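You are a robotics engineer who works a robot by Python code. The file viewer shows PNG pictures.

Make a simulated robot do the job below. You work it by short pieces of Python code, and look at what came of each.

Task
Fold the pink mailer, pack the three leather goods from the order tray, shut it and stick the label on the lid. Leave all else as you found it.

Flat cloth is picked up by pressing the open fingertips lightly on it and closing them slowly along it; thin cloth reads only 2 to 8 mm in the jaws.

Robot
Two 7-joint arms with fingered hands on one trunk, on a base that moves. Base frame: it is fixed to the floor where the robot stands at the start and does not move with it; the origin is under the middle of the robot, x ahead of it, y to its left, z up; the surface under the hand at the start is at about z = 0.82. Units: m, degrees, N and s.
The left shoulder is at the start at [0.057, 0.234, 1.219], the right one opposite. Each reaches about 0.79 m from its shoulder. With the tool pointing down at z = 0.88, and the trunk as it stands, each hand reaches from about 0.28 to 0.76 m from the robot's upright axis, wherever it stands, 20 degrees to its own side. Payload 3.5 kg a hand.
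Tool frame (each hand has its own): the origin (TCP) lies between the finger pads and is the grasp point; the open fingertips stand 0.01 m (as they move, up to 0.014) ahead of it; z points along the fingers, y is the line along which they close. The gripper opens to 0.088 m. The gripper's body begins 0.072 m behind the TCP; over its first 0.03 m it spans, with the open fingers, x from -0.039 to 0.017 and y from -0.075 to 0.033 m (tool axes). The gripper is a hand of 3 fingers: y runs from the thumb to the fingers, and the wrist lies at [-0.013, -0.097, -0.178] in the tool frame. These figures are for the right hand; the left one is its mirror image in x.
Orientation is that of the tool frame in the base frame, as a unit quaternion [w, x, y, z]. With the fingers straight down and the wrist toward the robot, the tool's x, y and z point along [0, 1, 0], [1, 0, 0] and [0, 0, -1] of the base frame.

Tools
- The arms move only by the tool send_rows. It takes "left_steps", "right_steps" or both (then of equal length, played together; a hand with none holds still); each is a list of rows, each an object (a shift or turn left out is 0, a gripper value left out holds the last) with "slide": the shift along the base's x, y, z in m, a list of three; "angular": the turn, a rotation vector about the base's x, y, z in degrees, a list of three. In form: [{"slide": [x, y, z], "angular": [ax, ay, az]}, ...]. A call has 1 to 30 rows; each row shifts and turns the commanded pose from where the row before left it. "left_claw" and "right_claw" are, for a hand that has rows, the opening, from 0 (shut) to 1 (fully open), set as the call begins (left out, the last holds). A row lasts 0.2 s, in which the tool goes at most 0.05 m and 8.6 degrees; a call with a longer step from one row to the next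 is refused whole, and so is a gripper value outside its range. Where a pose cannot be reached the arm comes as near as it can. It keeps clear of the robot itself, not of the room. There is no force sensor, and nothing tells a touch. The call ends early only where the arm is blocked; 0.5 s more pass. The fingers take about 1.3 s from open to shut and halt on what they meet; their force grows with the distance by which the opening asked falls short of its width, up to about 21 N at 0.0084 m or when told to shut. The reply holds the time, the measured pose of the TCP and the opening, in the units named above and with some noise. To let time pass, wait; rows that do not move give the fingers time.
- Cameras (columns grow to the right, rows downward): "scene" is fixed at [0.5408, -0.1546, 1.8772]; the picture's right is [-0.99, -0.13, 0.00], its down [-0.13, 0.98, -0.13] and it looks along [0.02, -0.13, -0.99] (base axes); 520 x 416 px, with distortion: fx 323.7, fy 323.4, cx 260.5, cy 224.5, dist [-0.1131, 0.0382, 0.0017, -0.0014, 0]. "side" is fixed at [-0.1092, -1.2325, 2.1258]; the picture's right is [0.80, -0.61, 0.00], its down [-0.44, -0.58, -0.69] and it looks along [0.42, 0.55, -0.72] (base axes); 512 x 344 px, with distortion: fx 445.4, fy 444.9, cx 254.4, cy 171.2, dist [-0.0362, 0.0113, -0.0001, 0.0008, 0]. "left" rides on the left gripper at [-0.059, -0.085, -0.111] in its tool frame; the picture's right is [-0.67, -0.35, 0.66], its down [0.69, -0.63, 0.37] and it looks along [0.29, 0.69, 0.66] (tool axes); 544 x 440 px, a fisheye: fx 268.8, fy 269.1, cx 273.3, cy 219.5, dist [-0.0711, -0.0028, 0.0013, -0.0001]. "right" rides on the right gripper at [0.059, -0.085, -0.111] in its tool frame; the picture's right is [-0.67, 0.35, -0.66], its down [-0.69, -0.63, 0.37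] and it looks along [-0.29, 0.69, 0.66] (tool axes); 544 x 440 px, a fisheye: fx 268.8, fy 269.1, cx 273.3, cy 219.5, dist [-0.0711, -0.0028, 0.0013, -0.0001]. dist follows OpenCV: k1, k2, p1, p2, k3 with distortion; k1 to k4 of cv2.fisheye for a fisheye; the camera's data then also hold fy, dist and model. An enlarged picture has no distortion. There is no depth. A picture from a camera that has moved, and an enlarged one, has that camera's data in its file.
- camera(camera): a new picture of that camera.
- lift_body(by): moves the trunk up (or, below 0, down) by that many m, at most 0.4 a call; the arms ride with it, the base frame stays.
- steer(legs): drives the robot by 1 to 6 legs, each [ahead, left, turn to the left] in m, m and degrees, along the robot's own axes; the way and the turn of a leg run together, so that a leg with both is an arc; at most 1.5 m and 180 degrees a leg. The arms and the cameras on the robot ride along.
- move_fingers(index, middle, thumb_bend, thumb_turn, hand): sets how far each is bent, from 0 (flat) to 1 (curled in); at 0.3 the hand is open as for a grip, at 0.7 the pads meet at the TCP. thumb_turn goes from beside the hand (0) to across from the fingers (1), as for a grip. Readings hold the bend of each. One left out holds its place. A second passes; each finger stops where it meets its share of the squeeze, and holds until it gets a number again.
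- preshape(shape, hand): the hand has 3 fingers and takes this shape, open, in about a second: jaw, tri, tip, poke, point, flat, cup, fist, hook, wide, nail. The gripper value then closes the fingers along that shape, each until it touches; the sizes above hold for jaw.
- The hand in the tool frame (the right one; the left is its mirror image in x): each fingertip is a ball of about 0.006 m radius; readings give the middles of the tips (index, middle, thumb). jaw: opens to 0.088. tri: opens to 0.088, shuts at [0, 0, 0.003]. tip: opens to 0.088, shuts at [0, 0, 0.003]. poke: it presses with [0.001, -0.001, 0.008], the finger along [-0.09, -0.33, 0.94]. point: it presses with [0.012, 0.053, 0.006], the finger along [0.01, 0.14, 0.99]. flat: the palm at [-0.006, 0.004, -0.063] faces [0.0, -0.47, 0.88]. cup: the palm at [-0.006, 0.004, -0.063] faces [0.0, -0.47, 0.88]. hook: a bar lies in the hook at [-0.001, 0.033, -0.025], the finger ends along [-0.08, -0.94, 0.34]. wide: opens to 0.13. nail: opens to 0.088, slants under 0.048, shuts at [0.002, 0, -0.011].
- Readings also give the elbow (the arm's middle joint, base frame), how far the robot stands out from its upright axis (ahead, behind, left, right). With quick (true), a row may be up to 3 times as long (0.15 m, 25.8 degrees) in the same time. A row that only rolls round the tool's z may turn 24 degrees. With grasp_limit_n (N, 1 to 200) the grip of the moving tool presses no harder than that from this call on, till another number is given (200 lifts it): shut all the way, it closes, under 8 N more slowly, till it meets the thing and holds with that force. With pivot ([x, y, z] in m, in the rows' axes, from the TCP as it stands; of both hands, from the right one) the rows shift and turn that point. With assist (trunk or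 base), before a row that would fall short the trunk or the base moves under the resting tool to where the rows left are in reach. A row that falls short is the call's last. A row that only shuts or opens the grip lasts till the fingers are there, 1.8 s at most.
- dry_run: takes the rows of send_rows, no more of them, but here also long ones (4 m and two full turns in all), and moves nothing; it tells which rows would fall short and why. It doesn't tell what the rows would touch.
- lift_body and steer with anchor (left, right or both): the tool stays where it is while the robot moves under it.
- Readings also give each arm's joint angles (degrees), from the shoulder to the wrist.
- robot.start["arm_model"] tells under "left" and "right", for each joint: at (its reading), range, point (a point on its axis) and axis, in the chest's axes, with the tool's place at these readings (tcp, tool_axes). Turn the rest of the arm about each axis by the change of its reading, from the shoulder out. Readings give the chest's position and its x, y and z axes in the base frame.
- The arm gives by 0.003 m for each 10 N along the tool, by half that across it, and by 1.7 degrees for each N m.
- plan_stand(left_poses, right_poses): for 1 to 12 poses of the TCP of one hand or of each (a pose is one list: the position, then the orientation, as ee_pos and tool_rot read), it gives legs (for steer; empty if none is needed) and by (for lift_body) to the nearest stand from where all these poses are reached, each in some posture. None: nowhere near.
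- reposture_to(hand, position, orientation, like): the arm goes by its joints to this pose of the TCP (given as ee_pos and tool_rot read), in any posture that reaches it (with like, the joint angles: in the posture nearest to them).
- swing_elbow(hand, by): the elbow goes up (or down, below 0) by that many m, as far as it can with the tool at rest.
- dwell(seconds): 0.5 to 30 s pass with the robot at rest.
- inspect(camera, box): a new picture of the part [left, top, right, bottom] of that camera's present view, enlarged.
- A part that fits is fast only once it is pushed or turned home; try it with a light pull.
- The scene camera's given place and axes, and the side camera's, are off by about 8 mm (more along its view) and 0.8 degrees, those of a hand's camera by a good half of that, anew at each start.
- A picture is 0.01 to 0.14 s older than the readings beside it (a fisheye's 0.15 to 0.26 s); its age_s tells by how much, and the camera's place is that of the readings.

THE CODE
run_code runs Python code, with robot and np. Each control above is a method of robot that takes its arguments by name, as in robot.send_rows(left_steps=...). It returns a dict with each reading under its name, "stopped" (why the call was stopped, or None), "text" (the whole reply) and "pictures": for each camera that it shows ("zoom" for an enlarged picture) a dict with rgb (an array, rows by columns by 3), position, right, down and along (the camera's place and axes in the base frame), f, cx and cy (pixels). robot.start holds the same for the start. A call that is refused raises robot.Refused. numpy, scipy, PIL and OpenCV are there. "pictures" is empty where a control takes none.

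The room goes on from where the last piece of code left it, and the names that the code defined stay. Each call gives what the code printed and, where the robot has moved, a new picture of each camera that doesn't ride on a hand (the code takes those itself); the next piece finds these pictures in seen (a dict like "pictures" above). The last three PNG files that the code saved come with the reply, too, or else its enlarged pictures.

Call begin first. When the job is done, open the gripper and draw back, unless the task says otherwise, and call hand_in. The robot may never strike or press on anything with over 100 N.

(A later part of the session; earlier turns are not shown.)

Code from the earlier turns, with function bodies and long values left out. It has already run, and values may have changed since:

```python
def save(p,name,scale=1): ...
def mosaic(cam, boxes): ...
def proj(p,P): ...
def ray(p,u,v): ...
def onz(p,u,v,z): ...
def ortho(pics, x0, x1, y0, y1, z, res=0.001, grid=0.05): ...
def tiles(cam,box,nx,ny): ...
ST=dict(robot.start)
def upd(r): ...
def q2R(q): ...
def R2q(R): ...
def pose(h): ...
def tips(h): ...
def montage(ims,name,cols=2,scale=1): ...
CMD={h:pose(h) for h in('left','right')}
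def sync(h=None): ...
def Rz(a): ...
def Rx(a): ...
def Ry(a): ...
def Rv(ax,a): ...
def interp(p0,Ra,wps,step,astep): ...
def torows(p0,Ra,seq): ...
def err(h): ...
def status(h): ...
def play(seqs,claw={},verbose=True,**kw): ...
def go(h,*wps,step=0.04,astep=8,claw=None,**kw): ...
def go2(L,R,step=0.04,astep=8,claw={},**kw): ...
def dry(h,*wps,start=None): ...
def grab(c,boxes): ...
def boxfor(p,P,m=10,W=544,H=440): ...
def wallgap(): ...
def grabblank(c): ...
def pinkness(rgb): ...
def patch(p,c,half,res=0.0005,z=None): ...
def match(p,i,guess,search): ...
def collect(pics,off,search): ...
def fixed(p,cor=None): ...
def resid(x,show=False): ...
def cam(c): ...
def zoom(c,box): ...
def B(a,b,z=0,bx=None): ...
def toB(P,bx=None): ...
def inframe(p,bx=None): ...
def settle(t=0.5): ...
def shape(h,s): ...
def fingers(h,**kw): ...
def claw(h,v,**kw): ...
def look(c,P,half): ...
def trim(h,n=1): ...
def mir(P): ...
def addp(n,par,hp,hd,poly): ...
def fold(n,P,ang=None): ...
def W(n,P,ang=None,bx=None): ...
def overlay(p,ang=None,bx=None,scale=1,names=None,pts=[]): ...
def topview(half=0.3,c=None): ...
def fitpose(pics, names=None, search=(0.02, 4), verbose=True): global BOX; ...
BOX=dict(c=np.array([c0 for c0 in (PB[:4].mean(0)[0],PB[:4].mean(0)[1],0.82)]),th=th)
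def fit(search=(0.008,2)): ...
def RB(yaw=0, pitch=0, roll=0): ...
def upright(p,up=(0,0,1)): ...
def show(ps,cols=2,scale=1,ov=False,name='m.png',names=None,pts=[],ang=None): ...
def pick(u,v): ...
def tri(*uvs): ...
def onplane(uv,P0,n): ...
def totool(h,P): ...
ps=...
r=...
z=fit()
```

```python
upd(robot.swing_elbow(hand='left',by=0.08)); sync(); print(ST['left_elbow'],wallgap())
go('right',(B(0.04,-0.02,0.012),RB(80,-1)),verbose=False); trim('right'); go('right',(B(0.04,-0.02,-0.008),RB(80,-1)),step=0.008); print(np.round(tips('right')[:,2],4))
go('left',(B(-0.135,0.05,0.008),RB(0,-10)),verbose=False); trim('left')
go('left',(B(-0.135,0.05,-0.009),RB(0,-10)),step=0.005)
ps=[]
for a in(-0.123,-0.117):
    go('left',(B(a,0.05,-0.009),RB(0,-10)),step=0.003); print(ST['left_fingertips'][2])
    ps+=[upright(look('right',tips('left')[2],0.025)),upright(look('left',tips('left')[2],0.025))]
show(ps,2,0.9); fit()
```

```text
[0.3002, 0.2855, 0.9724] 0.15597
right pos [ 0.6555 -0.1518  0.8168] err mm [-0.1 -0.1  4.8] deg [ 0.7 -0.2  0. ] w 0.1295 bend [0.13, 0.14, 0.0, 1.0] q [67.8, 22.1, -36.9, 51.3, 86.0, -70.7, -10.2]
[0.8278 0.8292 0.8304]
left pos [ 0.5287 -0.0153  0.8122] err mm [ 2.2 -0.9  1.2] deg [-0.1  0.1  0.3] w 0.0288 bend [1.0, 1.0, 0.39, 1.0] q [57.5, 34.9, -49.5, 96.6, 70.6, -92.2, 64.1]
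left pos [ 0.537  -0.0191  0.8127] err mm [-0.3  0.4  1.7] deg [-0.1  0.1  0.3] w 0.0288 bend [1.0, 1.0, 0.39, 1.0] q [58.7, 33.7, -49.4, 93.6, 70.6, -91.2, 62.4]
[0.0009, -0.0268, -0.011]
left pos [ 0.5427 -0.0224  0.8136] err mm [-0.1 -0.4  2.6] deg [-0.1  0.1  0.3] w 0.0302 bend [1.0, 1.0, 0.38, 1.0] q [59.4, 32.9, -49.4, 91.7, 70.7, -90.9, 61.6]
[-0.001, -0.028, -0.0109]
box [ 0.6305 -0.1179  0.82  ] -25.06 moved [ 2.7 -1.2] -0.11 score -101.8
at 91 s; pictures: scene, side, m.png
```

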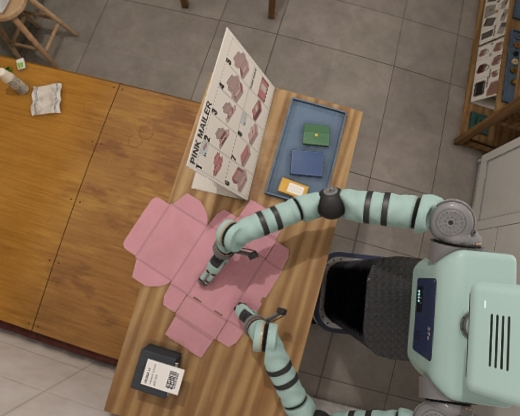

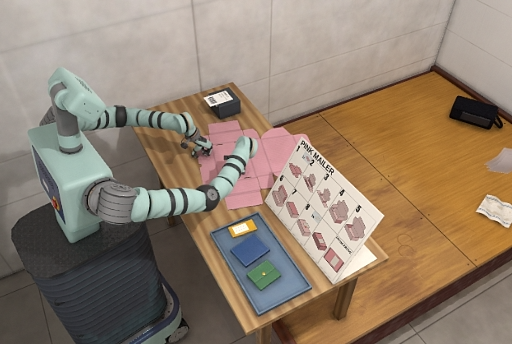

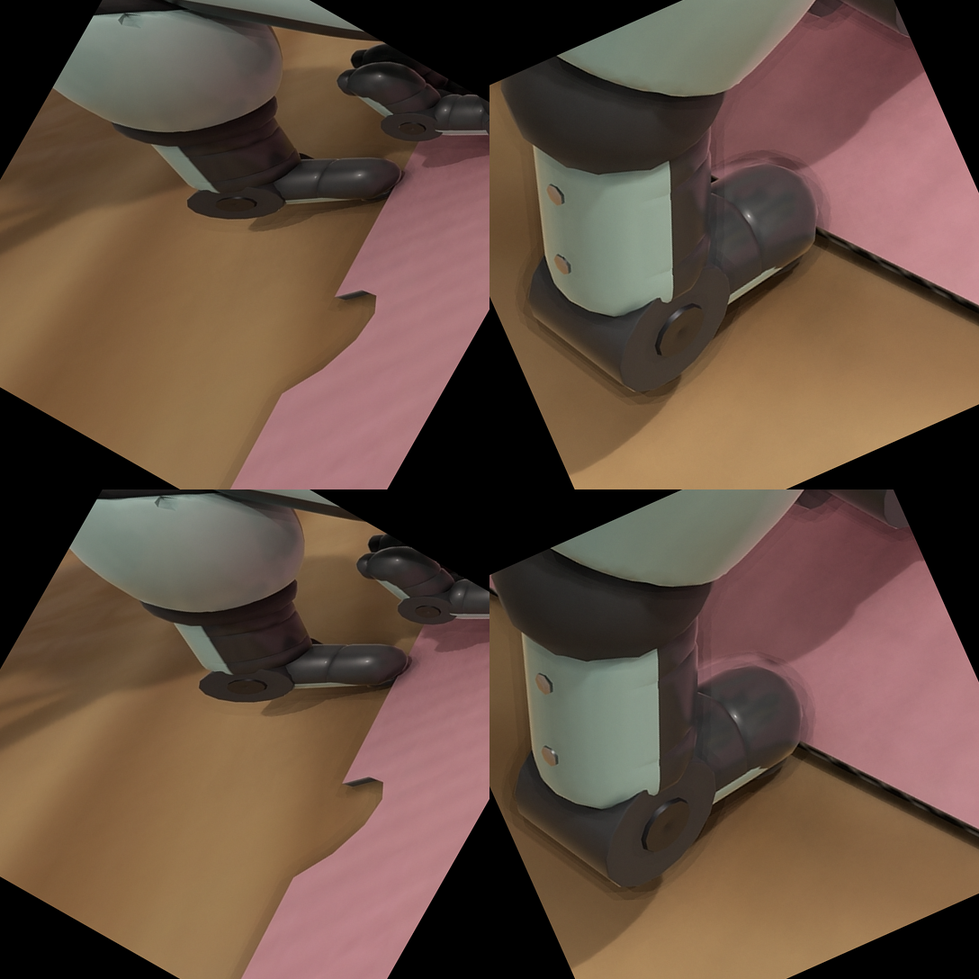

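```python
ps=[]
a0=toB(CMD['left'][0])[0]
for da,z in((0.0,-0.003),(0.001,0.005)):
    go('left',(B(a0+da,0.05,z),RB(0,-10)),step=0.002); print(ST['left_fingertips'][2])
    ps+=[upright(look('right',tips('left')[2],0.025)),upright(look('left',tips('left')[2],0.025))]
show(ps,2,0.9); fit()
```

```text
left pos [ 0.5437 -0.0231  0.8163] err mm [ 0.8 -1.4 -0.7] deg [-0.1  0.1  0.4] w 0.0303 bend [1.0, 1.0, 0.38, 1.0] q [59.7, 33.0, -49.3, 92.1, 71.1, -91.4, 62.1]
[-0.0013, -0.0291, -0.0103]
left pos [ 0.5436 -0.0221  0.8248] err mm [-0.2  0.  -0.2] deg [-0.2  0.   0.4] w 0.0311 bend [1.0, 1.0, 0.38, 1.0] q [60.5, 33.3, -48.9, 92.6, 72.3, -92.5, 62.6]
[-0.0013, -0.0291, -0.0103]
box [ 0.6313 -0.1179  0.82  ] -25.04 moved [ 0.8 -0.1] 0.02 score -122.6
at 93 s; pictures: scene, side, m.png
```

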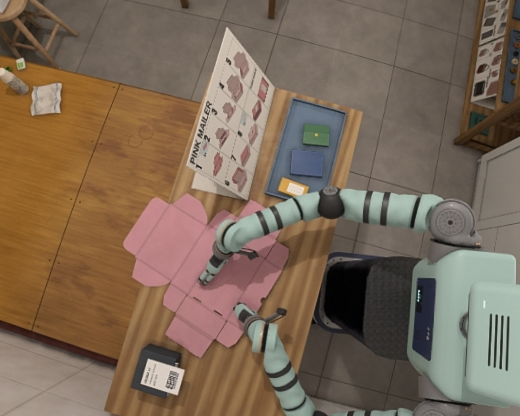

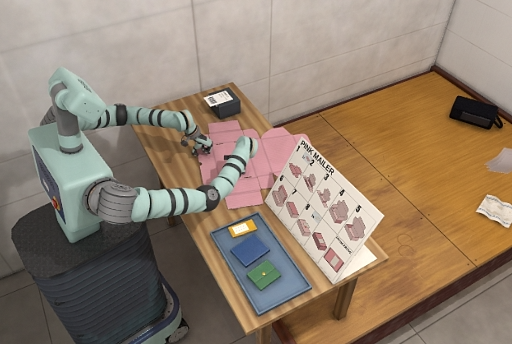

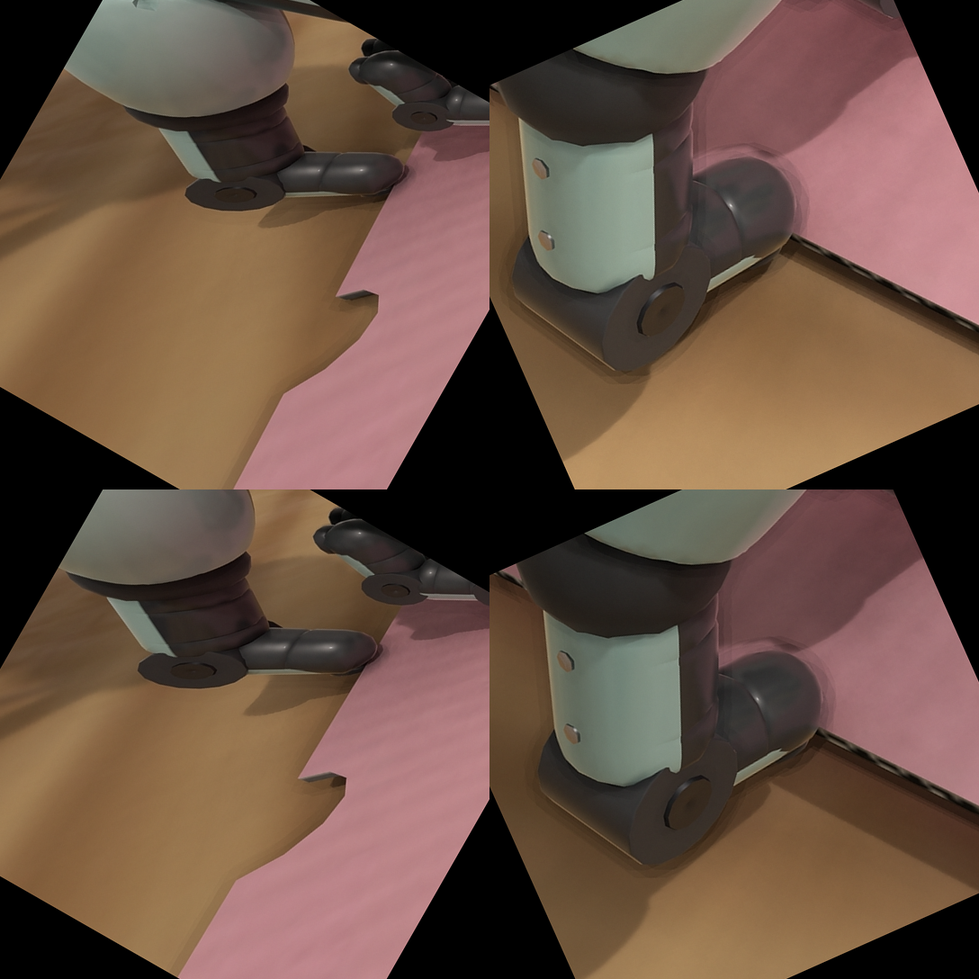

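```python
ct=np.array([0,-0.022,-0.006]); p,R=CMD['left']; cb=toB(p+R@ct); print(cb)
r0=np.hypot(cb[0]+0.074,cb[2]-0.001); t0=np.degrees(np.arctan2(cb[2]-0.001,-(cb[0]+0.074))); print(r0,t0)
def at(P,R,ct): return (np.array(P)-R@np.array(ct),R)
wp=[]
for t in np.arange(t0+3,41,3):
    R=RB(0,-10-(t-t0)*0.6); wp.append(at(B(-0.074-r0*np.cos(np.radians(t)),cb[1],0.001+r0*np.sin(np.radians(t))),R,ct))
go('left',*wp,step=0.005); print(ST['left_fingertips'][2])
show([upright(look('right',tips('left')[2],0.05)),upright(look('left',tips('left')[2],0.06))])
```

```text
[-0.14042693  0.04979686  0.01472911]
0.06783085407394895 11.677461804251726
left pos [ 0.5529 -0.0275  0.8486] err mm [ 0.1 -1.2  0.3] deg [ 0.   0.1 -0.1] w 0.0286 bend [1.0, 1.0, 0.39, 1.0] q [72.2, 27.5, -50.8, 74.5, 93.0, -107.3, 61.9]
[0.0006, -0.0273, -0.0109]
at 95 s; pictures: scene, side, m.png
```

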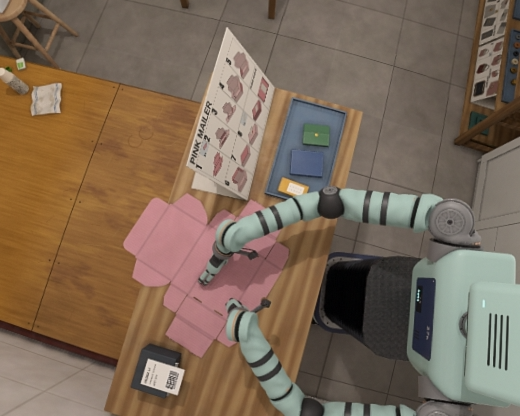

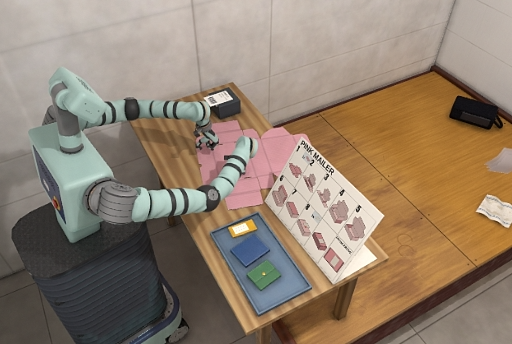

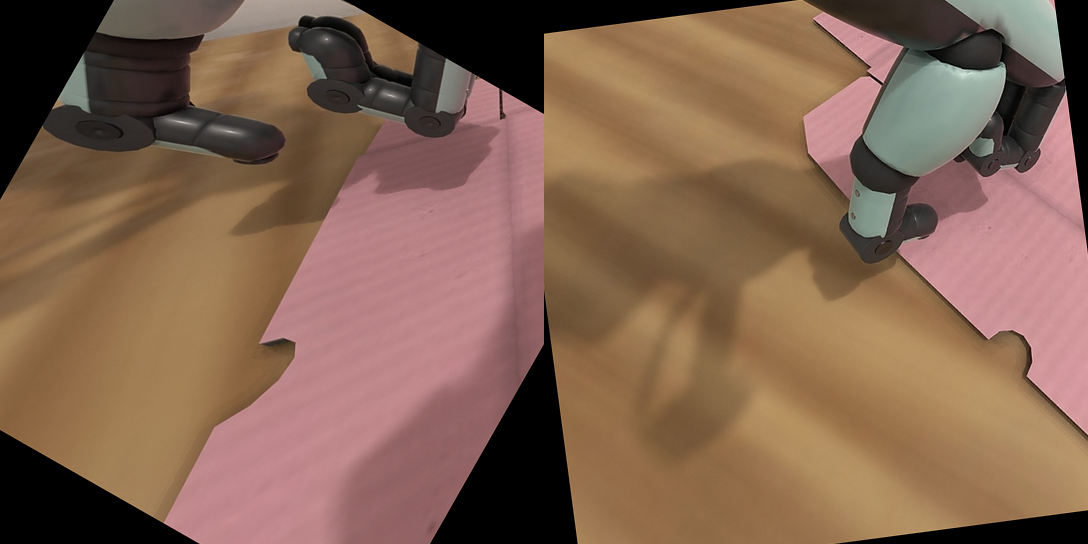

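```python
for a,b in(((261,343),(988,338)),((214,427),(1027,377))):
    P,e=tri(a,b); print(np.round(toB(P),4),round(e,4))
fit()
show([upright(look('right',B(-0.135,0.0,0.003),0.025)),upright(look('left',B(-0.135,0,0.003),0.025))],ov=True)
```

```text
[-0.1429  0.0086  0.0042] 0.0003
[-0.1429 -0.0138  0.0051] 0.0008
box [ 0.6305 -0.1181  0.82  ] -24.76 moved [-0.8 -0.1] 0.27 score -101.7
at 95 s; pictures: m.png
```

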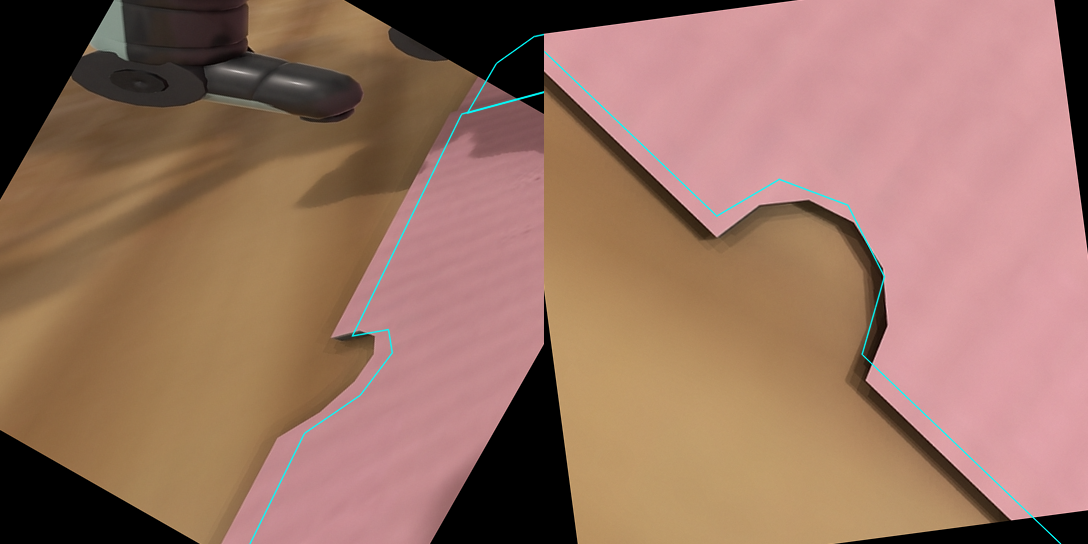

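```python
def arcF(t,r,b): return B(-0.074-r*np.cos(np.radians(t)),b,0.001+r*np.sin(np.radians(t)))
go('left',at(B(-0.16,0.05,0.03),RB(0,-5),ct),at(B(-0.152,0.05,0.012),RB(0,-5),ct),verbose=False); trim('left')
go('left',at(B(-0.152,0.05,0.0005),RB(0,-5),ct),step=0.005)
go('left',at(B(-0.141,0.05,0.0005),RB(0,-5),ct),step=0.003); print(ST['left_fingertips'][2])
ps=[upright(look('right',tips('left')[2],0.025))]
go('left',at(arcF(5,0.0665,0.05),RB(0,0),ct),at(arcF(10,0.066,0.05),RB(0,8),ct),step=0.003,astep=3); print(ST['left_fingertips'][2])
ps+=[upright(look('right',tips('left')[2],0.025))]
go('left',at(arcF(15,0.065,0.05),RB(0,15),ct),at(arcF(20,0.063,0.05),RB(0,20),ct),step=0.003,astep=3); print(ST['left_fingertips'][2])
ps+=[upright(look('right',tips('left')[2],0.025)),upright(look('left',tips('left')[2],0.03))]
show(ps,2,0.9)
```

```text
left pos [ 0.5316 -0.0173  0.8134] err mm [-1.3  0.7  0.8] deg [-0.1 -0.2  0.2] w 0.029 bend [1.0, 1.0, 0.39, 1.0] q [55.5, 35.8, -49.3, 99.3, 64.2, -87.5, 63.9]
left pos [ 0.542  -0.022   0.8141] err mm [-0.9  0.6  1.5] deg [-0.1 -0.2  0.1] w 0.0292 bend [1.0, 1.0, 0.38, 1.0] q [56.7, 34.6, -49.3, 96.5, 64.3, -86.6, 62.4]
[-0.0009, -0.0274, -0.0112]
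left pos [ 0.5457 -0.0237  0.8299] err mm [-0.1  0.2  0.3] deg [ 0.  -0.1  0.3] w 0.0308 bend [1.0, 1.0, 0.38, 1.0] q [50.8, 36.8, -47.5, 104.8, 48.9, -77.6, 63.7]
[-0.0017, -0.0289, -0.0097]
left pos [ 0.5498 -0.0254  0.8454] err mm [-1.4  1.   1. ] deg [-0.   0.1  0.1] w 0.031 bend [1.0, 1.0, 0.38, 1.0] q [45.2, 37.7, -45.6, 109.5, 33.6, -67.8, 63.9]
[-0.0017, -0.0289, -0.0097]
at 102 s; pictures: scene, side, m.png
```

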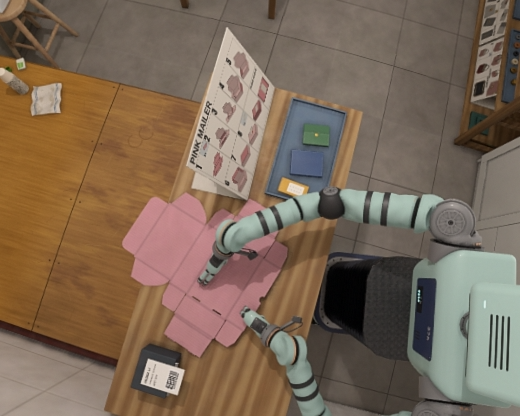

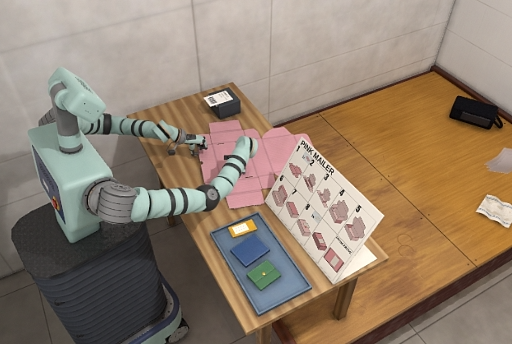

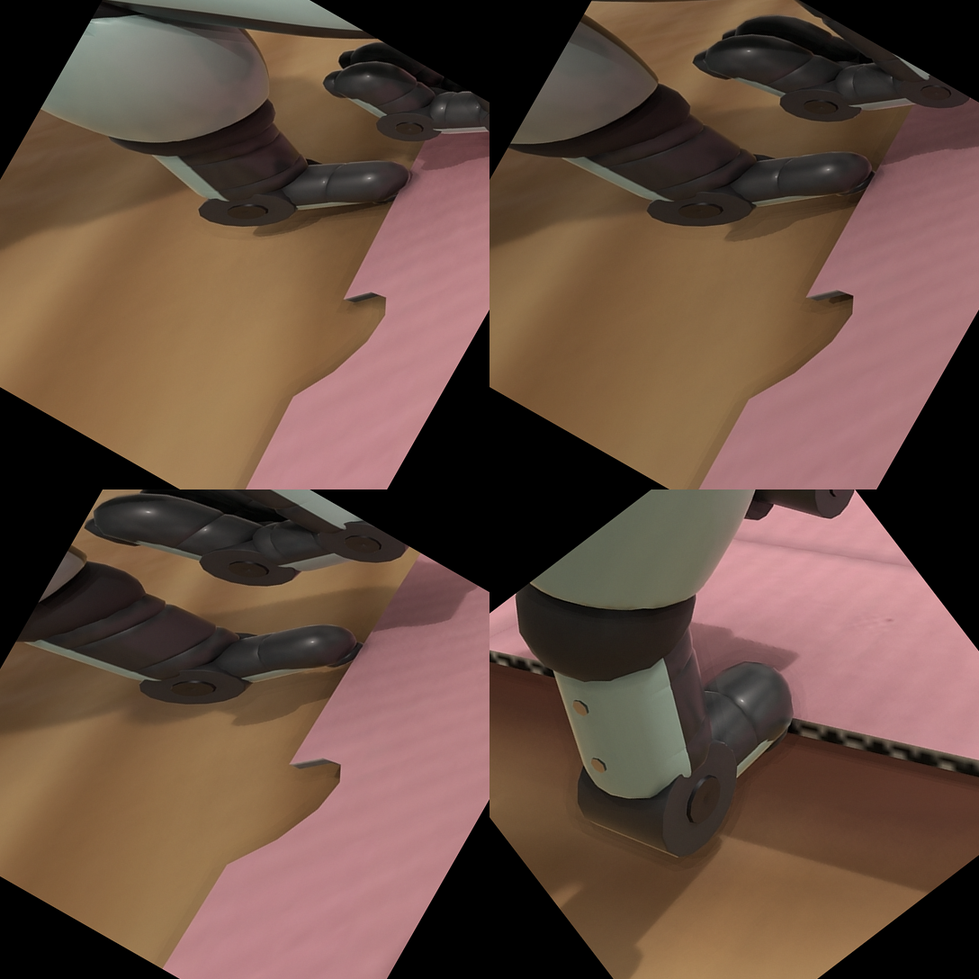

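```python
fit(); p,R=CMD['left']; cb=toB(p+R@ct); r0=np.hypot(cb[0]+0.074,cb[2]-0.001); t0=np.degrees(np.arctan2(cb[2]-0.001,-(cb[0]+0.074))); print(r0,t0)
ps=[]
for t1,t2 in((t0,40),(40,60)):
    go('left',*[at(arcF(t,r0-(t-t0)*0.00004,cb[1]),RB(0,20-(t-t0)*0.4),ct) for t in np.linspace(t1,t2,6)[1:]],step=0.006); print(ST['left_fingertips'][2])
    ps+=[upright(look('right',tips('left')[2],0.04)),upright(look('left',tips('left')[2],0.05))]
show(ps,2,0.9)
```

```text
box [ 0.6346 -0.1195  0.82  ] -25.12 moved [ 4.1 -1.5] -0.36 score -122.1
0.06737947797107414 18.65021268244225
left pos [ 0.5625 -0.0322  0.8625] err mm [-0.3 -0.2  0.2] deg [ 0.3 -0.2  0.1] w 0.029 bend [1.0, 1.0, 0.39, 1.0] q [53.6, 36.6, -45.7, 104.8, 49.3, -77.5, 63.0]
[0.0003, -0.0265, -0.0106]
left pos [ 0.5773 -0.0394  0.8741] err mm [-1.5  0.1  0.8] deg [ 0.3 -0.1  0.1] w 0.029 bend [1.0, 1.0, 0.39, 1.0] q [61.3, 33.9, -46.2, 96.2, 61.9, -84.5, 61.3]
[0.0003, -0.0265, -0.0106]
at 105 s; pictures: scene, side, m.png
```

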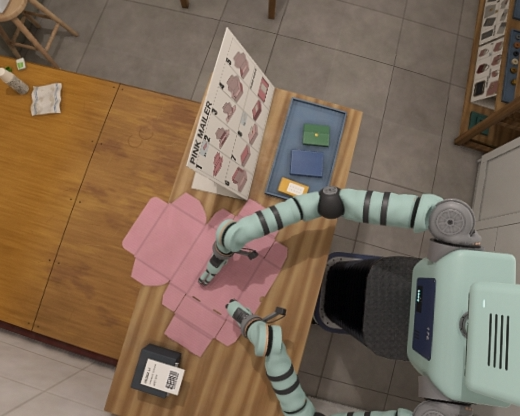

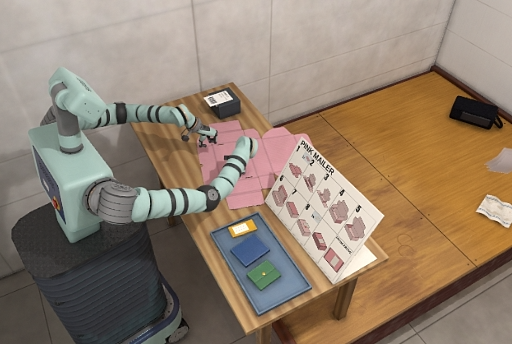

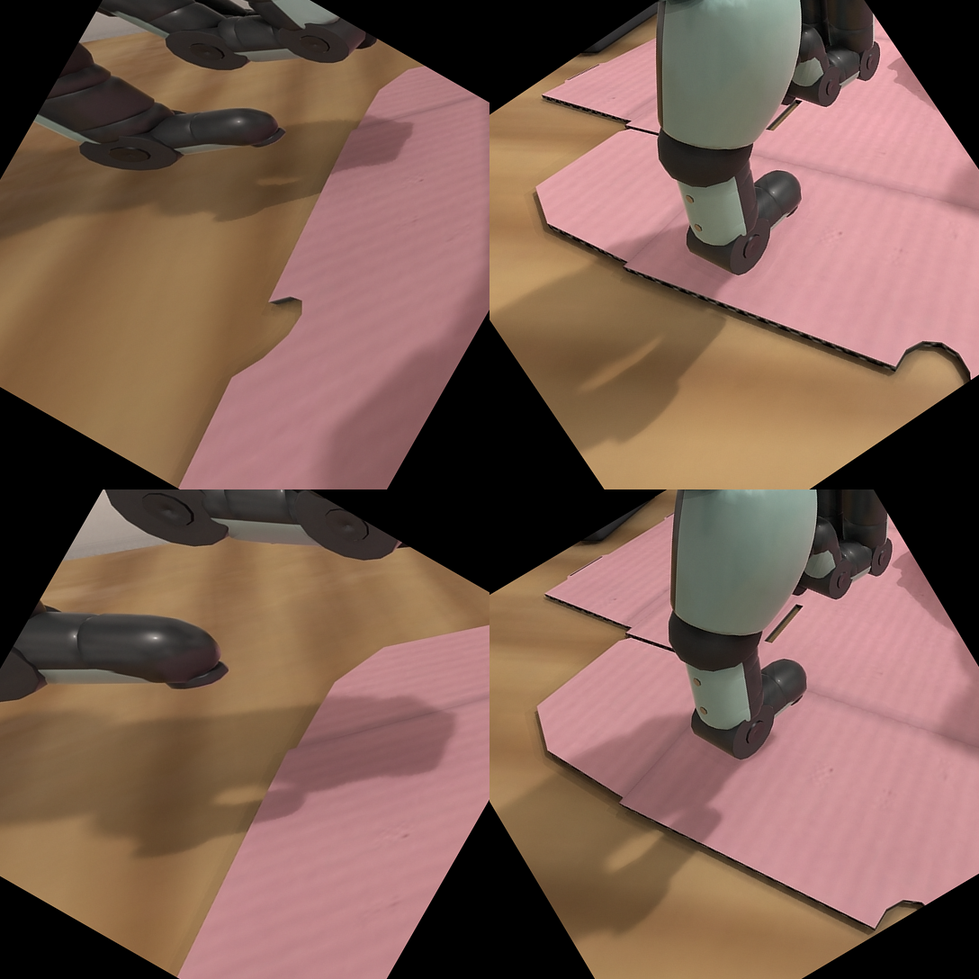

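```python
go2([(CMD['left'][0]+[-0.02,0.05,0.05],RB(10))],[(CMD['right'][0]+[0,-0.03,0.07],RB(60))],verbose=False)
for h in('left','right'):
    shape(h,'nail'); claw(h,0.45,verbose=False); fingers(h,thumb_bend=0.75,thumb_turn=0.13); settle(); print(ST[h+'_fingertips'])
fit()
ci=np.array([0,0.023,-0.002])
L=at(B(0.088,0.22,0.03),RB(10,12),ci); R_=at(B(0.152,-0.146,0.03),RB(20,12),ci)
print(dry('left',L,at(B(0.088,0.22,0.0),RB(10,12),ci))); print(dry('right',R_,at(B(0.152,-0.146,0.0),RB(20,12),ci)))
```

```text
[[-0.001, 0.026, -0.0116], [0.007, -0.0026, -0.0398], [-0.0127, 0.0039, -0.0049]]
[[-0.0003, 0.0267, -0.0105], [-0.0076, -0.0027, -0.0402], [0.0127, 0.005, -0.0044]]
box [ 0.6338 -0.1195  0.82  ] -25.36 moved [-0.8  0. ] -0.24 score -89.4
left hand would fall short: row 1, 2 (row 1: the arm is stretched; short by 0.013 m and 1.0 degrees; the last pose is in reach with the trunk moved by -0.1 m; with assist the robot looks for a place from which the rows are in reach)
left fingertips at the last pose, as now bent (base frame): [[0.808, 0.04, 0.829], [0.777, 0.057, 0.852], [0.782, 0.031, 0.814]]
every row is in reach
right fingertips at the last pose, as now bent (base frame): [[0.709, -0.316, 0.831], [0.674, -0.321, 0.854], [0.691, -0.301, 0.821]]
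at 115 s; pictures: scene, side, 336_zoom.png
```

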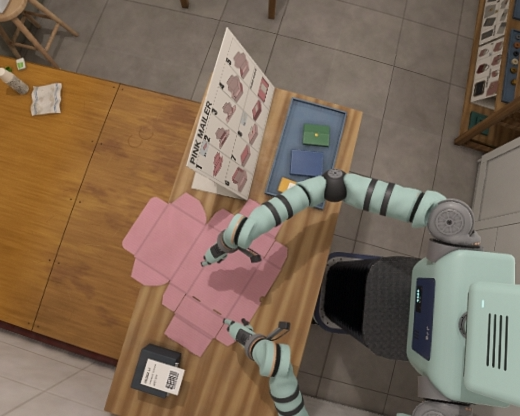

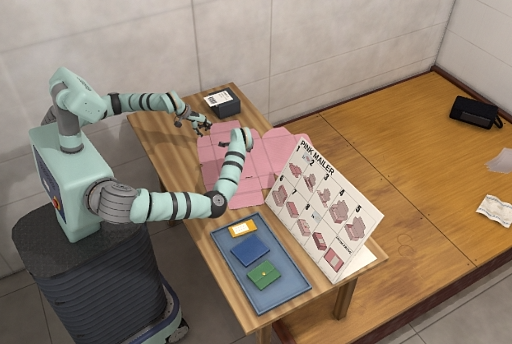

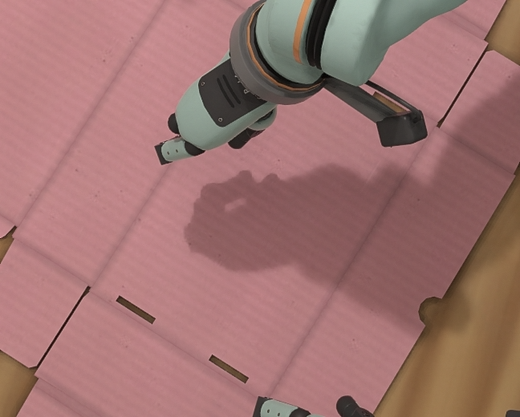

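```python
print(ST['right_bend'])
for tb,tt in((0.75,0.13),(0.33,0.0),(0,0),(0,0.5),(0.3,0.5),(1,0.5),(1,1),(1,0)):
    fingers('right',thumb_bend=tb,thumb_turn=tt); settle(); print(tb,tt,ST['right_bend'],ST['right_fingertips'])
```

```text
[0.6, 0.93, 0.78, 0.99]
0.75 0.13 [0.6, 0.93, 0.81, 0.97] [[-0.0003, 0.0267, -0.0105], [-0.0076, -0.0027, -0.0402], [0.0146, 0.0011, -0.002]]
0.33 0.0 [0.6, 0.93, 0.33, 0.66] [[-0.0003, 0.0267, -0.0105], [-0.0076, -0.0027, -0.0402], [0.0422, -0.0479, -0.0061]]
0 0 [0.6, 0.93, 0.0, 0.28] [[-0.0003, 0.0267, -0.0105], [-0.0076, -0.0027, -0.0402], [0.0804, -0.0514, -0.0483]]
0 0.5 [0.6, 0.93, 0.0, 0.51] [[-0.0003, 0.0267, -0.0105], [-0.0076, -0.0027, -0.0402], [0.0608, -0.0609, -0.0266]]
0.3 0.5 [0.6, 0.93, 0.29, 0.5] [[-0.0003, 0.0267, -0.0105], [-0.0076, -0.0027, -0.0402], [0.0598, -0.0475, -0.0177]]
1 0.5 [0.6, 0.93, 1.0, 0.65] [[-0.0003, 0.0267, -0.0105], [-0.0076, -0.0027, -0.0402], [0.0304, 0.0262, -0.023]]
1 1 [0.6, 0.93, 1.0, 0.93] [[-0.0003, 0.0267, -0.0105], [-0.0076, -0.0027, -0.0402], [0.0099, 0.03, -0.0277]]
1 0 [0.6, 0.93, 1.0, 0.83] [[-0.0003, 0.0267, -0.0105], [-0.0076, -0.0027, -0.0402], [0.0179, 0.0304, -0.0286]]
at 129 s; pictures: scene, side
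```

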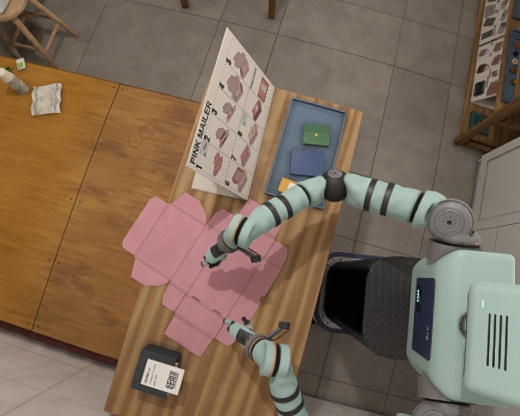

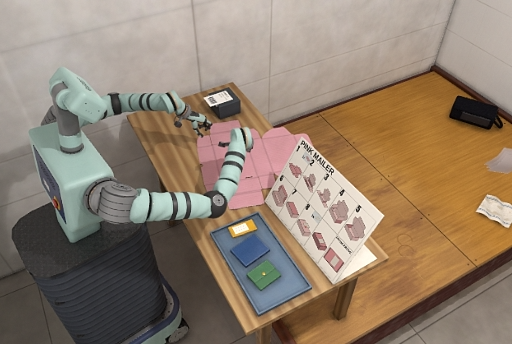

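```python
def thumb_aside(h):
    fingers(h,thumb_bend=0.0); fingers(h,thumb_turn=0.0); fingers(h,thumb_turn=0.0); print(h,ST[h+'_bend'],ST[h+'_fingertips'])
for h in('left','right'): thumb_aside(h)
RL=RB(15,20); RR=RB(20,12)
print(dry('left',at(B(0.084,0.205,0.03),RL,ci),at(B(0.084,0.205,0.0),RL,ci)))
go2([at(B(0.0,0.205,0.05),RL,ci),at(B(0.082,0.205,0.02),RL,ci)],[at(B(0.1,-0.12,0.06),RR,ci),at(B(0.150,-0.146,0.02),RR,ci)]); print(wallgap())
show([upright(look('left',tips('left')[0],0.06)),upright(look('right',tips('right')[0],0.06))],ov=True)
```

```text
left [0.6, 0.93, 0.11, 0.08] [[-0.001, 0.026, -0.0116], [0.007, -0.0026, -0.0398], [-0.0875, -0.0409, -0.0633]]
right [0.6, 0.93, 0.0, 0.06] [[-0.0003, 0.0267, -0.0105], [-0.0076, -0.0027, -0.0402], [0.089, -0.0403, -0.0718]]
every row is in reach
left fingertips at the last pose, as now bent (base frame): [[0.797, 0.029, 0.829], [0.762, 0.043, 0.847], [0.699, -0.044, 0.867]]
left pos [0.7769 0.036  0.8295] err mm [ 1.8  1.6 -0.8] deg [ 0.1 -0.  -0.1] w 0.1124 bend [0.6, 0.93, 0.0, 0.0] q [72.7, 20.3, -45.9, 35.5, 41.3, -32.7, 36.7]
right pos [ 0.6838 -0.3133  0.8358] err mm [-1.   0.3  2.5] deg [ 0.4 -0.  -0.1] w 0.1131 bend [0.6, 0.93, 0.0, 0.05] q [53.7, 38.2, -36.0, 78.5, 40.2, -70.6, 67.3]
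0.26501500000000006
at 140 s; pictures: scene, side, m.png
```

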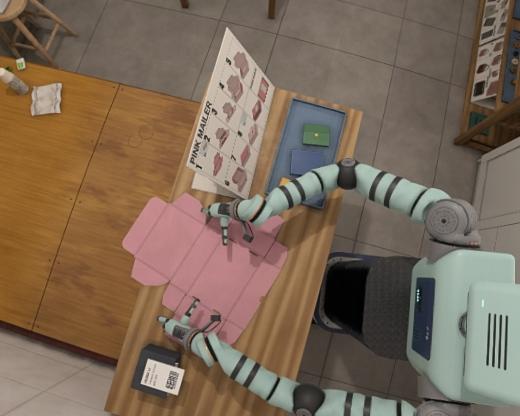

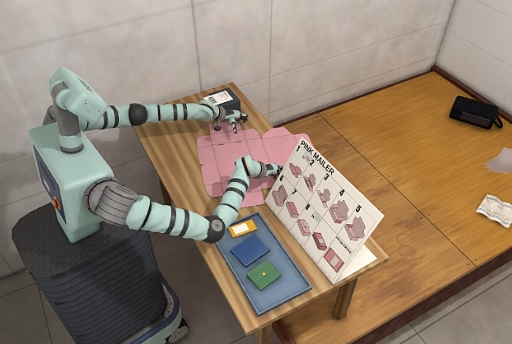

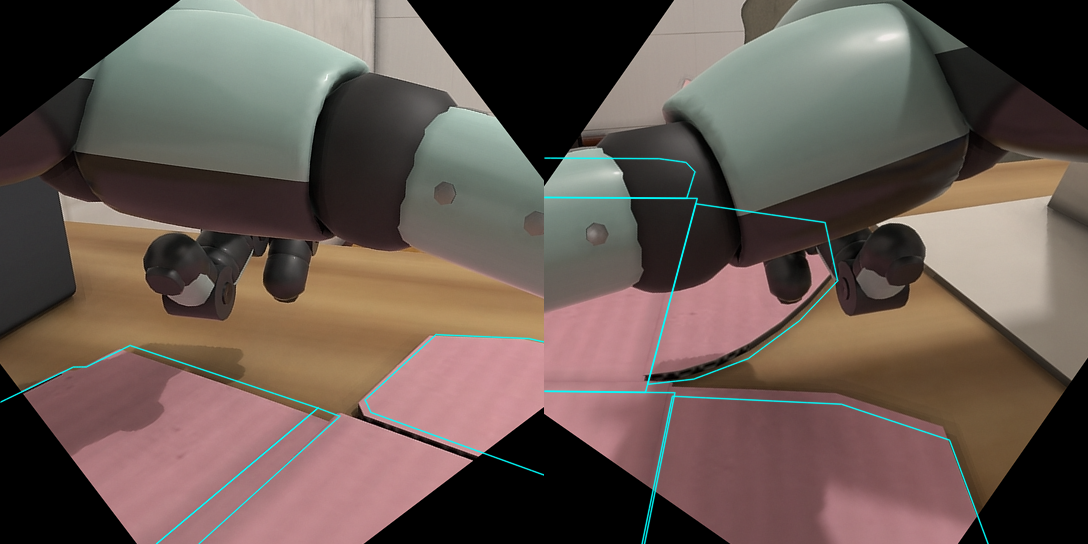

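```python
go2([at(B(0.082,0.205,0.008),RL,ci)],[at(B(0.150,-0.146,0.008),RR,ci)],verbose=False); trim('left'); trim('right')
for z in(0.002,-0.001,-0.003):
    go2([at(B(0.082,0.205,z),RL,ci)],[at(B(0.150,-0.146,z),RR,ci)],verbose=False); print(z,err('left')[0].round(1),err('right')[0].round(1),ST['left_fingertips'][0],ST['right_fingertips'][0])
```

```text
0.002 [ 1.4  0.3 -0.2] [0.6 0.4 0.9] [-0.001, 0.026, -0.0116] [-0.0003, 0.0267, -0.0105]
-0.001 [0.4 0.5 1.1] [0.4 0.5 1.1] [-0.001, 0.026, -0.0116] [-0.0003, 0.0267, -0.0105]
-0.003 [-0.1 -1.5 -0.6] [ 1.2 -1.5  1.8] [-0.001, 0.026, -0.0116] [-0.0003, 0.0267, -0.0105]
at 144 s; pictures: scene, side
```

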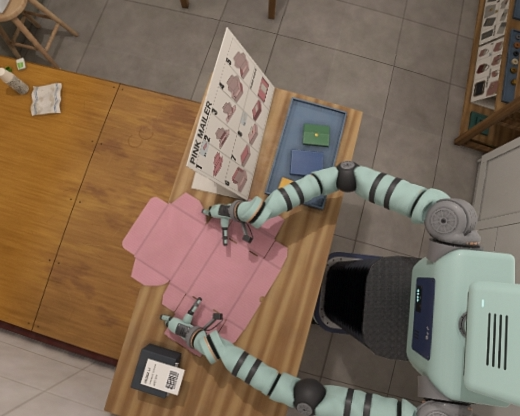

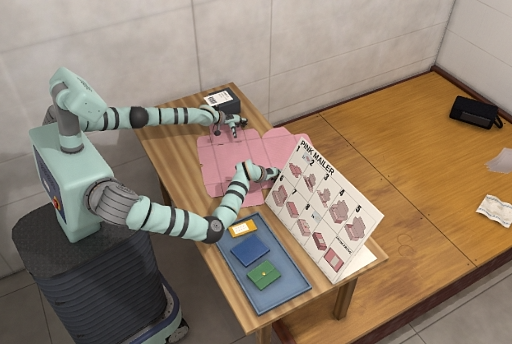

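```python
for z in(-0.005,-0.0065):
    go2([at(B(0.082,0.205,z),RL,ci)],[at(B(0.150,-0.146,z),RR,ci)],verbose=False); print(z,err('left')[0].round(1),err('right')[0].round(1),ST['left_fingertips'][0],ST['right_fingertips'][0],tips('left')[0],tips('right')[0])
show([upright(look('left',tips('left')[0],0.025)),upright(look('right',tips('right')[0],0.025))])
```

```text
-0.005 [-1.8 -1.4  2.6] [ 1.  -0.7  1.9] [-0.001, 0.026, -0.0116] [-0.0003, 0.0267, -0.0105] [0.79317288 0.02826092 0.82775371] [ 0.70952213 -0.31687278  0.82613335]
-0.0065 [-2.7 -0.5  3.4] [ 1.2 -0.8  2.9] [-0.0006, 0.0277, -0.0107] [0.0008, 0.0256, -0.0111] [0.79418316 0.02921168 0.82683807] [ 0.7085596  -0.31574646  0.8260848 ]
at 145 s; pictures: scene, side, m.png
```

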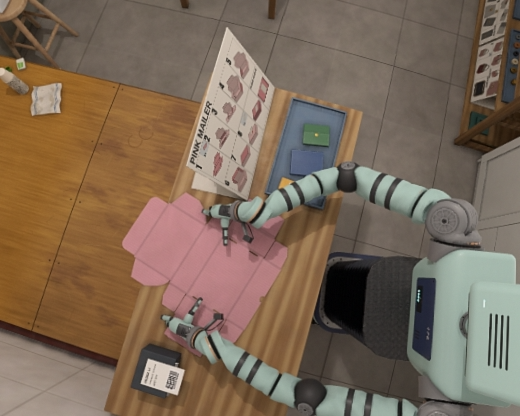

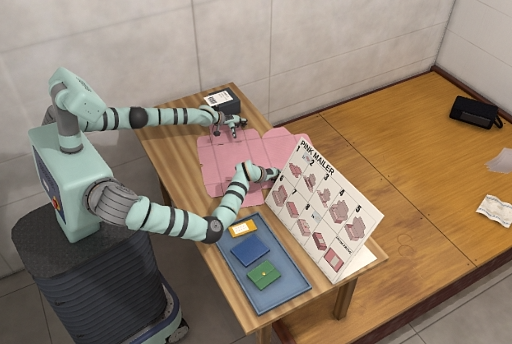

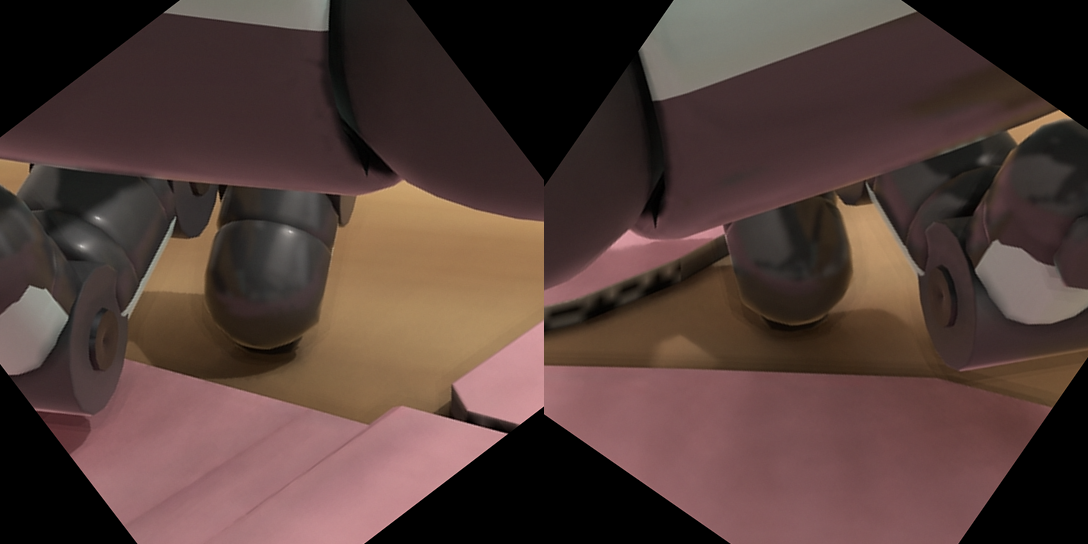

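```python
go2([at(B(0.082-0.055,0.205,-0.0055),RL,ci)],[at(B(0.150-0.055,-0.146,-0.0055),RR,ci)],step=0.006)
b0=dict(BOX); BOX['c']=B(-0.045,0,0); z=fit((0.012,4)); print(toB(tips('left')[0]),toB(tips('right')[0]))
show([upright(look('left',tips('left')[0],0.025)),upright(look('right',tips('right')[0],0.025))])
```

```text
left pos [0.7213 0.0576 0.807 ] err mm [-4.1 -0.3  2.2] deg [ 0.  -0.3 -0.2] w 0.1142 bend [0.56, 0.93, 0.0, 0.0] q [58.9, 29.9, -43.8, 63.0, 31.5, -43.2, 51.7]
right pos [ 0.6344 -0.2931  0.8096] err mm [-0.7 -3.   1.8] deg [-0.1 -0.2 -0.2] w 0.1139 bend [0.57, 0.93, 0.0, 0.05] q [46.4, 38.0, -36.9, 90.2, 35.0, -76.9, 75.6]
box [ 0.5935 -0.1026  0.82  ] -24.91 moved [ 0.4 -2.3] 0.45 score -144.2
[0.07095519 0.20525289 0.00661078] [ 0.14063677 -0.14726628  0.00712679]
at 147 s; pictures: scene, side, m.png
```

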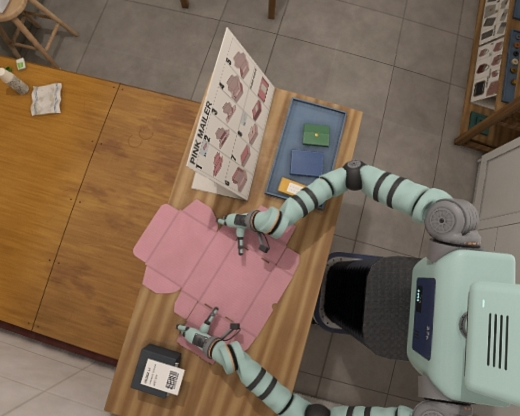

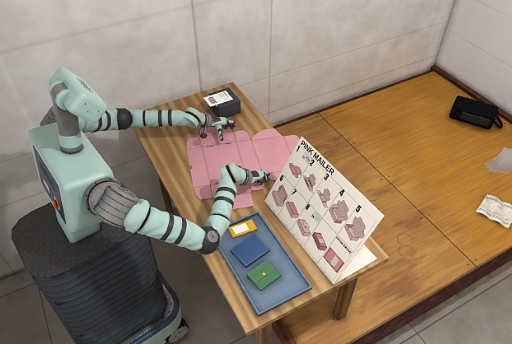

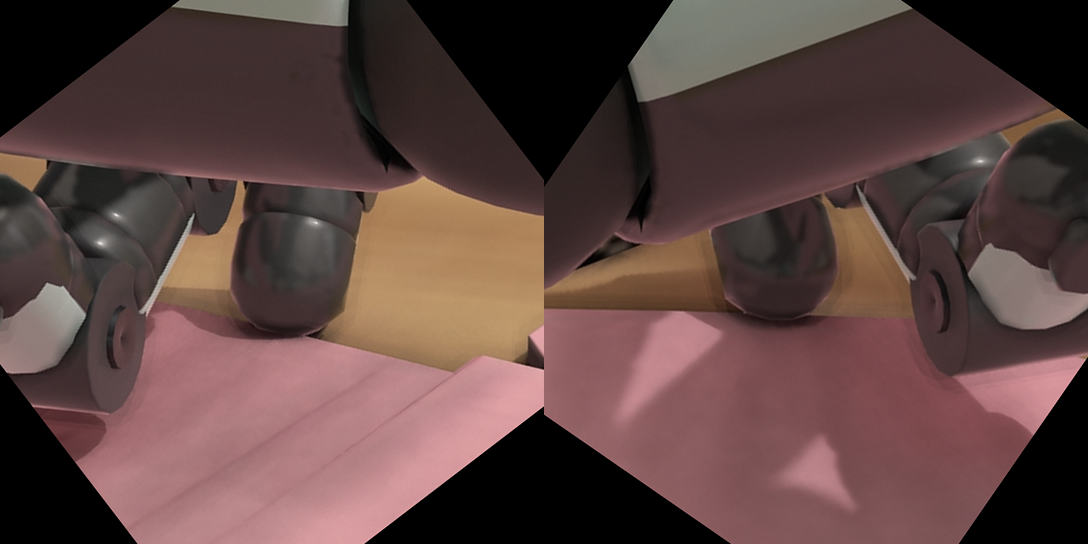

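```python
relL=(toB(CMD['left'][0]),Rz(-BOX['th'])@CMD['left'][1]); relR=(toB(CMD['right'][0]),Rz(-BOX['th'])@CMD['right'][1])
def carry(rel,bx,keep=None): return (B(*rel[0],bx=bx),Rz(bx['th'])@rel[1])
b1=dict(c=np.array([0.53,-0.075,0.82]),th=-15)
cs=[dict(c=BOX['c']+(b1['c']-BOX['c'])*s,th=BOX['th']+(b1['th']-BOX['th'])*s) for s in np.linspace(0,1,16)[1:]]
play({'left':[carry(relL,b) for b in cs],'right':[carry(relR,b) for b in cs]}); BOX=b1; fit((0.008,2)); print(wallgap(),ST['left_elbow'],ST['right_elbow'])
b1=dict(c=np.array([0.452,-0.05,0.82]),th=-8.5)
cs=[dict(c=BOX['c']+(b1['c']-BOX['c'])*s,th=BOX['th']+(b1['th']-BOX['th'])*s) for s in np.linspace(0,1,16)[1:]]
play({'left':[carry(relL,b) for b in cs],'right':[carry(relR,b) for b in cs]}); BOX=b1; fit((0.008,2)); print(wallgap(),ST['left_elbow'],ST['right_elbow'])
go2([(CMD['left'][0]+[0.005,0,0.06],None)],[(CMD['right'][0]+[0.005,0,0.06],None)],verbose=False)
save(overlay(topview(0.33),scale=1.4),'z.png')
```

```text
left pos [0.6274 0.1053 0.8062] err mm [-4.9 -0.5  1.4] deg [-0.  -0.3  0.1] w 0.1139 bend [0.57, 0.93, 0.0, 0.0] q [40.3, 37.1, -35.0, 94.1, 23.3, -66.0, 70.5]
right pos [ 0.6031 -0.2522  0.8101] err mm [-0.1  0.3  2.3] deg [-0.1 -0.5 -0.2] w 0.114 bend [0.57, 0.93, 0.0, 0.05] q [44.3, 38.7, -39.0, 97.2, 36.4, -74.6, 70.8]
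box [ 0.5282 -0.0789  0.82  ] -14.59 moved [-1.8 -3.9] 0.41 score -133.0
0.15418500000000002 [0.2481, 0.2951, 0.9236] [0.2611, -0.472, 0.9415]
left pos [0.53   0.1399 0.8066] err mm [-3.2 -1.3  1.8] deg [ 0.  0. -0.] w 0.1138 bend [0.58, 0.93, 0.0, 0.0] q [24.0, 41.8, -30.2, 116.4, 20.3, -80.2, 80.7]
right pos [ 0.5453 -0.2175  0.8098] err mm [0.4 0.6 2. ] deg [ 0.1 -0.3 -0.1] w 0.1141 bend [0.57, 0.93, 0.0, 0.05] q [39.9, 39.9, -41.7, 109.5, 36.4, -78.9, 72.8]
box [ 0.4509 -0.0566  0.82  ] -8.45 moved [-1.1 -6.6] 0.05 score -136.7
0.13024500000000006 [0.1677, 0.3311, 0.9062] [0.2432, -0.4799, 0.9317]
at 156 s; pictures: scene, side, z.png
```

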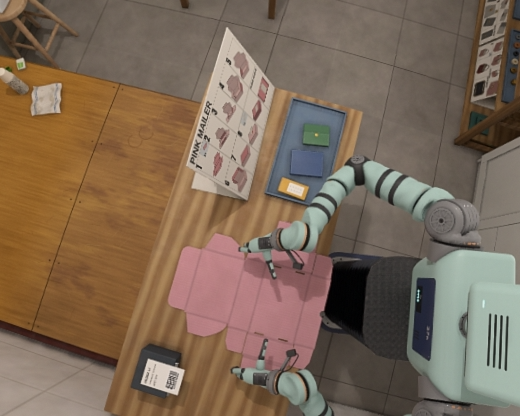

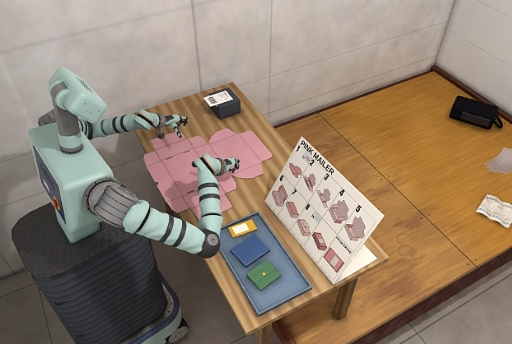

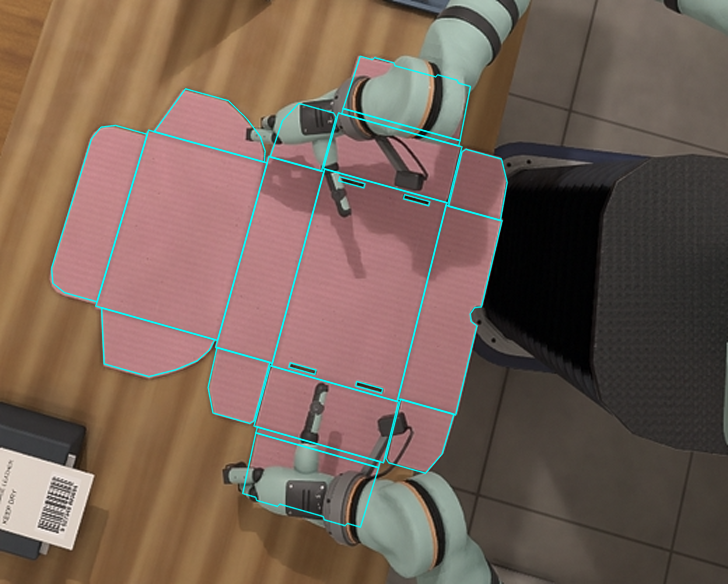

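```python
upd(robot.lift_body(by=0.06)); sync()
r=upd(robot.steer(legs=[[-0.065,0.045,-8.8]])); sync(); print(r['text'])
U=Rz(-8.5)[:,0]; V=Rz(-8.5)[:,1]
def wallgap():
    e=np.array(ST['left_elbow']); return round(0.55-e@V-0.07,3)
print(wallgap())
```

```text
time: 158.6
left_ee_pos: [0.5035, 0.1082, 0.9229]
left_tool_rot: [0.125, 0.711, 0.682, 0.12]
left_gripper_width: 0.1126
left_shape: fingers
left_bend: [0.6, 0.93, 0.0, 0.0]
left_fingertips: [[-0.0004, 0.026, -0.01], [0.007, -0.0026, -0.0398], [-0.0905, -0.0384, -0.0747]]
left_joint angles: [20.3, 16.7, -8.0, 115.8, 23.0, -88.1, 50.8]
left_elbow: [0.1342, 0.2521, 0.9144]
right_ee_pos: [0.4619, -0.2479, 0.9291]
right_tool_rot: [0.073, 0.688, 0.718, 0.077]
right_gripper_width: 0.1132
right_shape: fingers
right_bend: [0.59, 0.93, 0.0, 0.05]
right_fingertips: [[0.0005, 0.0258, -0.0119], [-0.0076, -0.0027, -0.0402], [0.0903, -0.0392, -0.0749]]
right_joint angles: [36.7, 29.2, -27.3, 108.0, 43.3, -90.1, 60.6]
right_elbow: [0.1123, -0.4221, 0.9756]
trunk travel left (down, up): [-0.267, 0.188]
robot x, y, heading: [-0.0594, -0.04, -8.6]
stands out: [0.598, 0.259, 0.377, 0.425]
chest position: [-0.0611, -0.0372, 1.1901]
chest axes: [[0.9843, -0.1477, -0.0965], [0.1484, 0.9889, -0.0004], [0.0955, -0.0139, 0.9953]]
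0.211
at 159 s; pictures: scene, side
```

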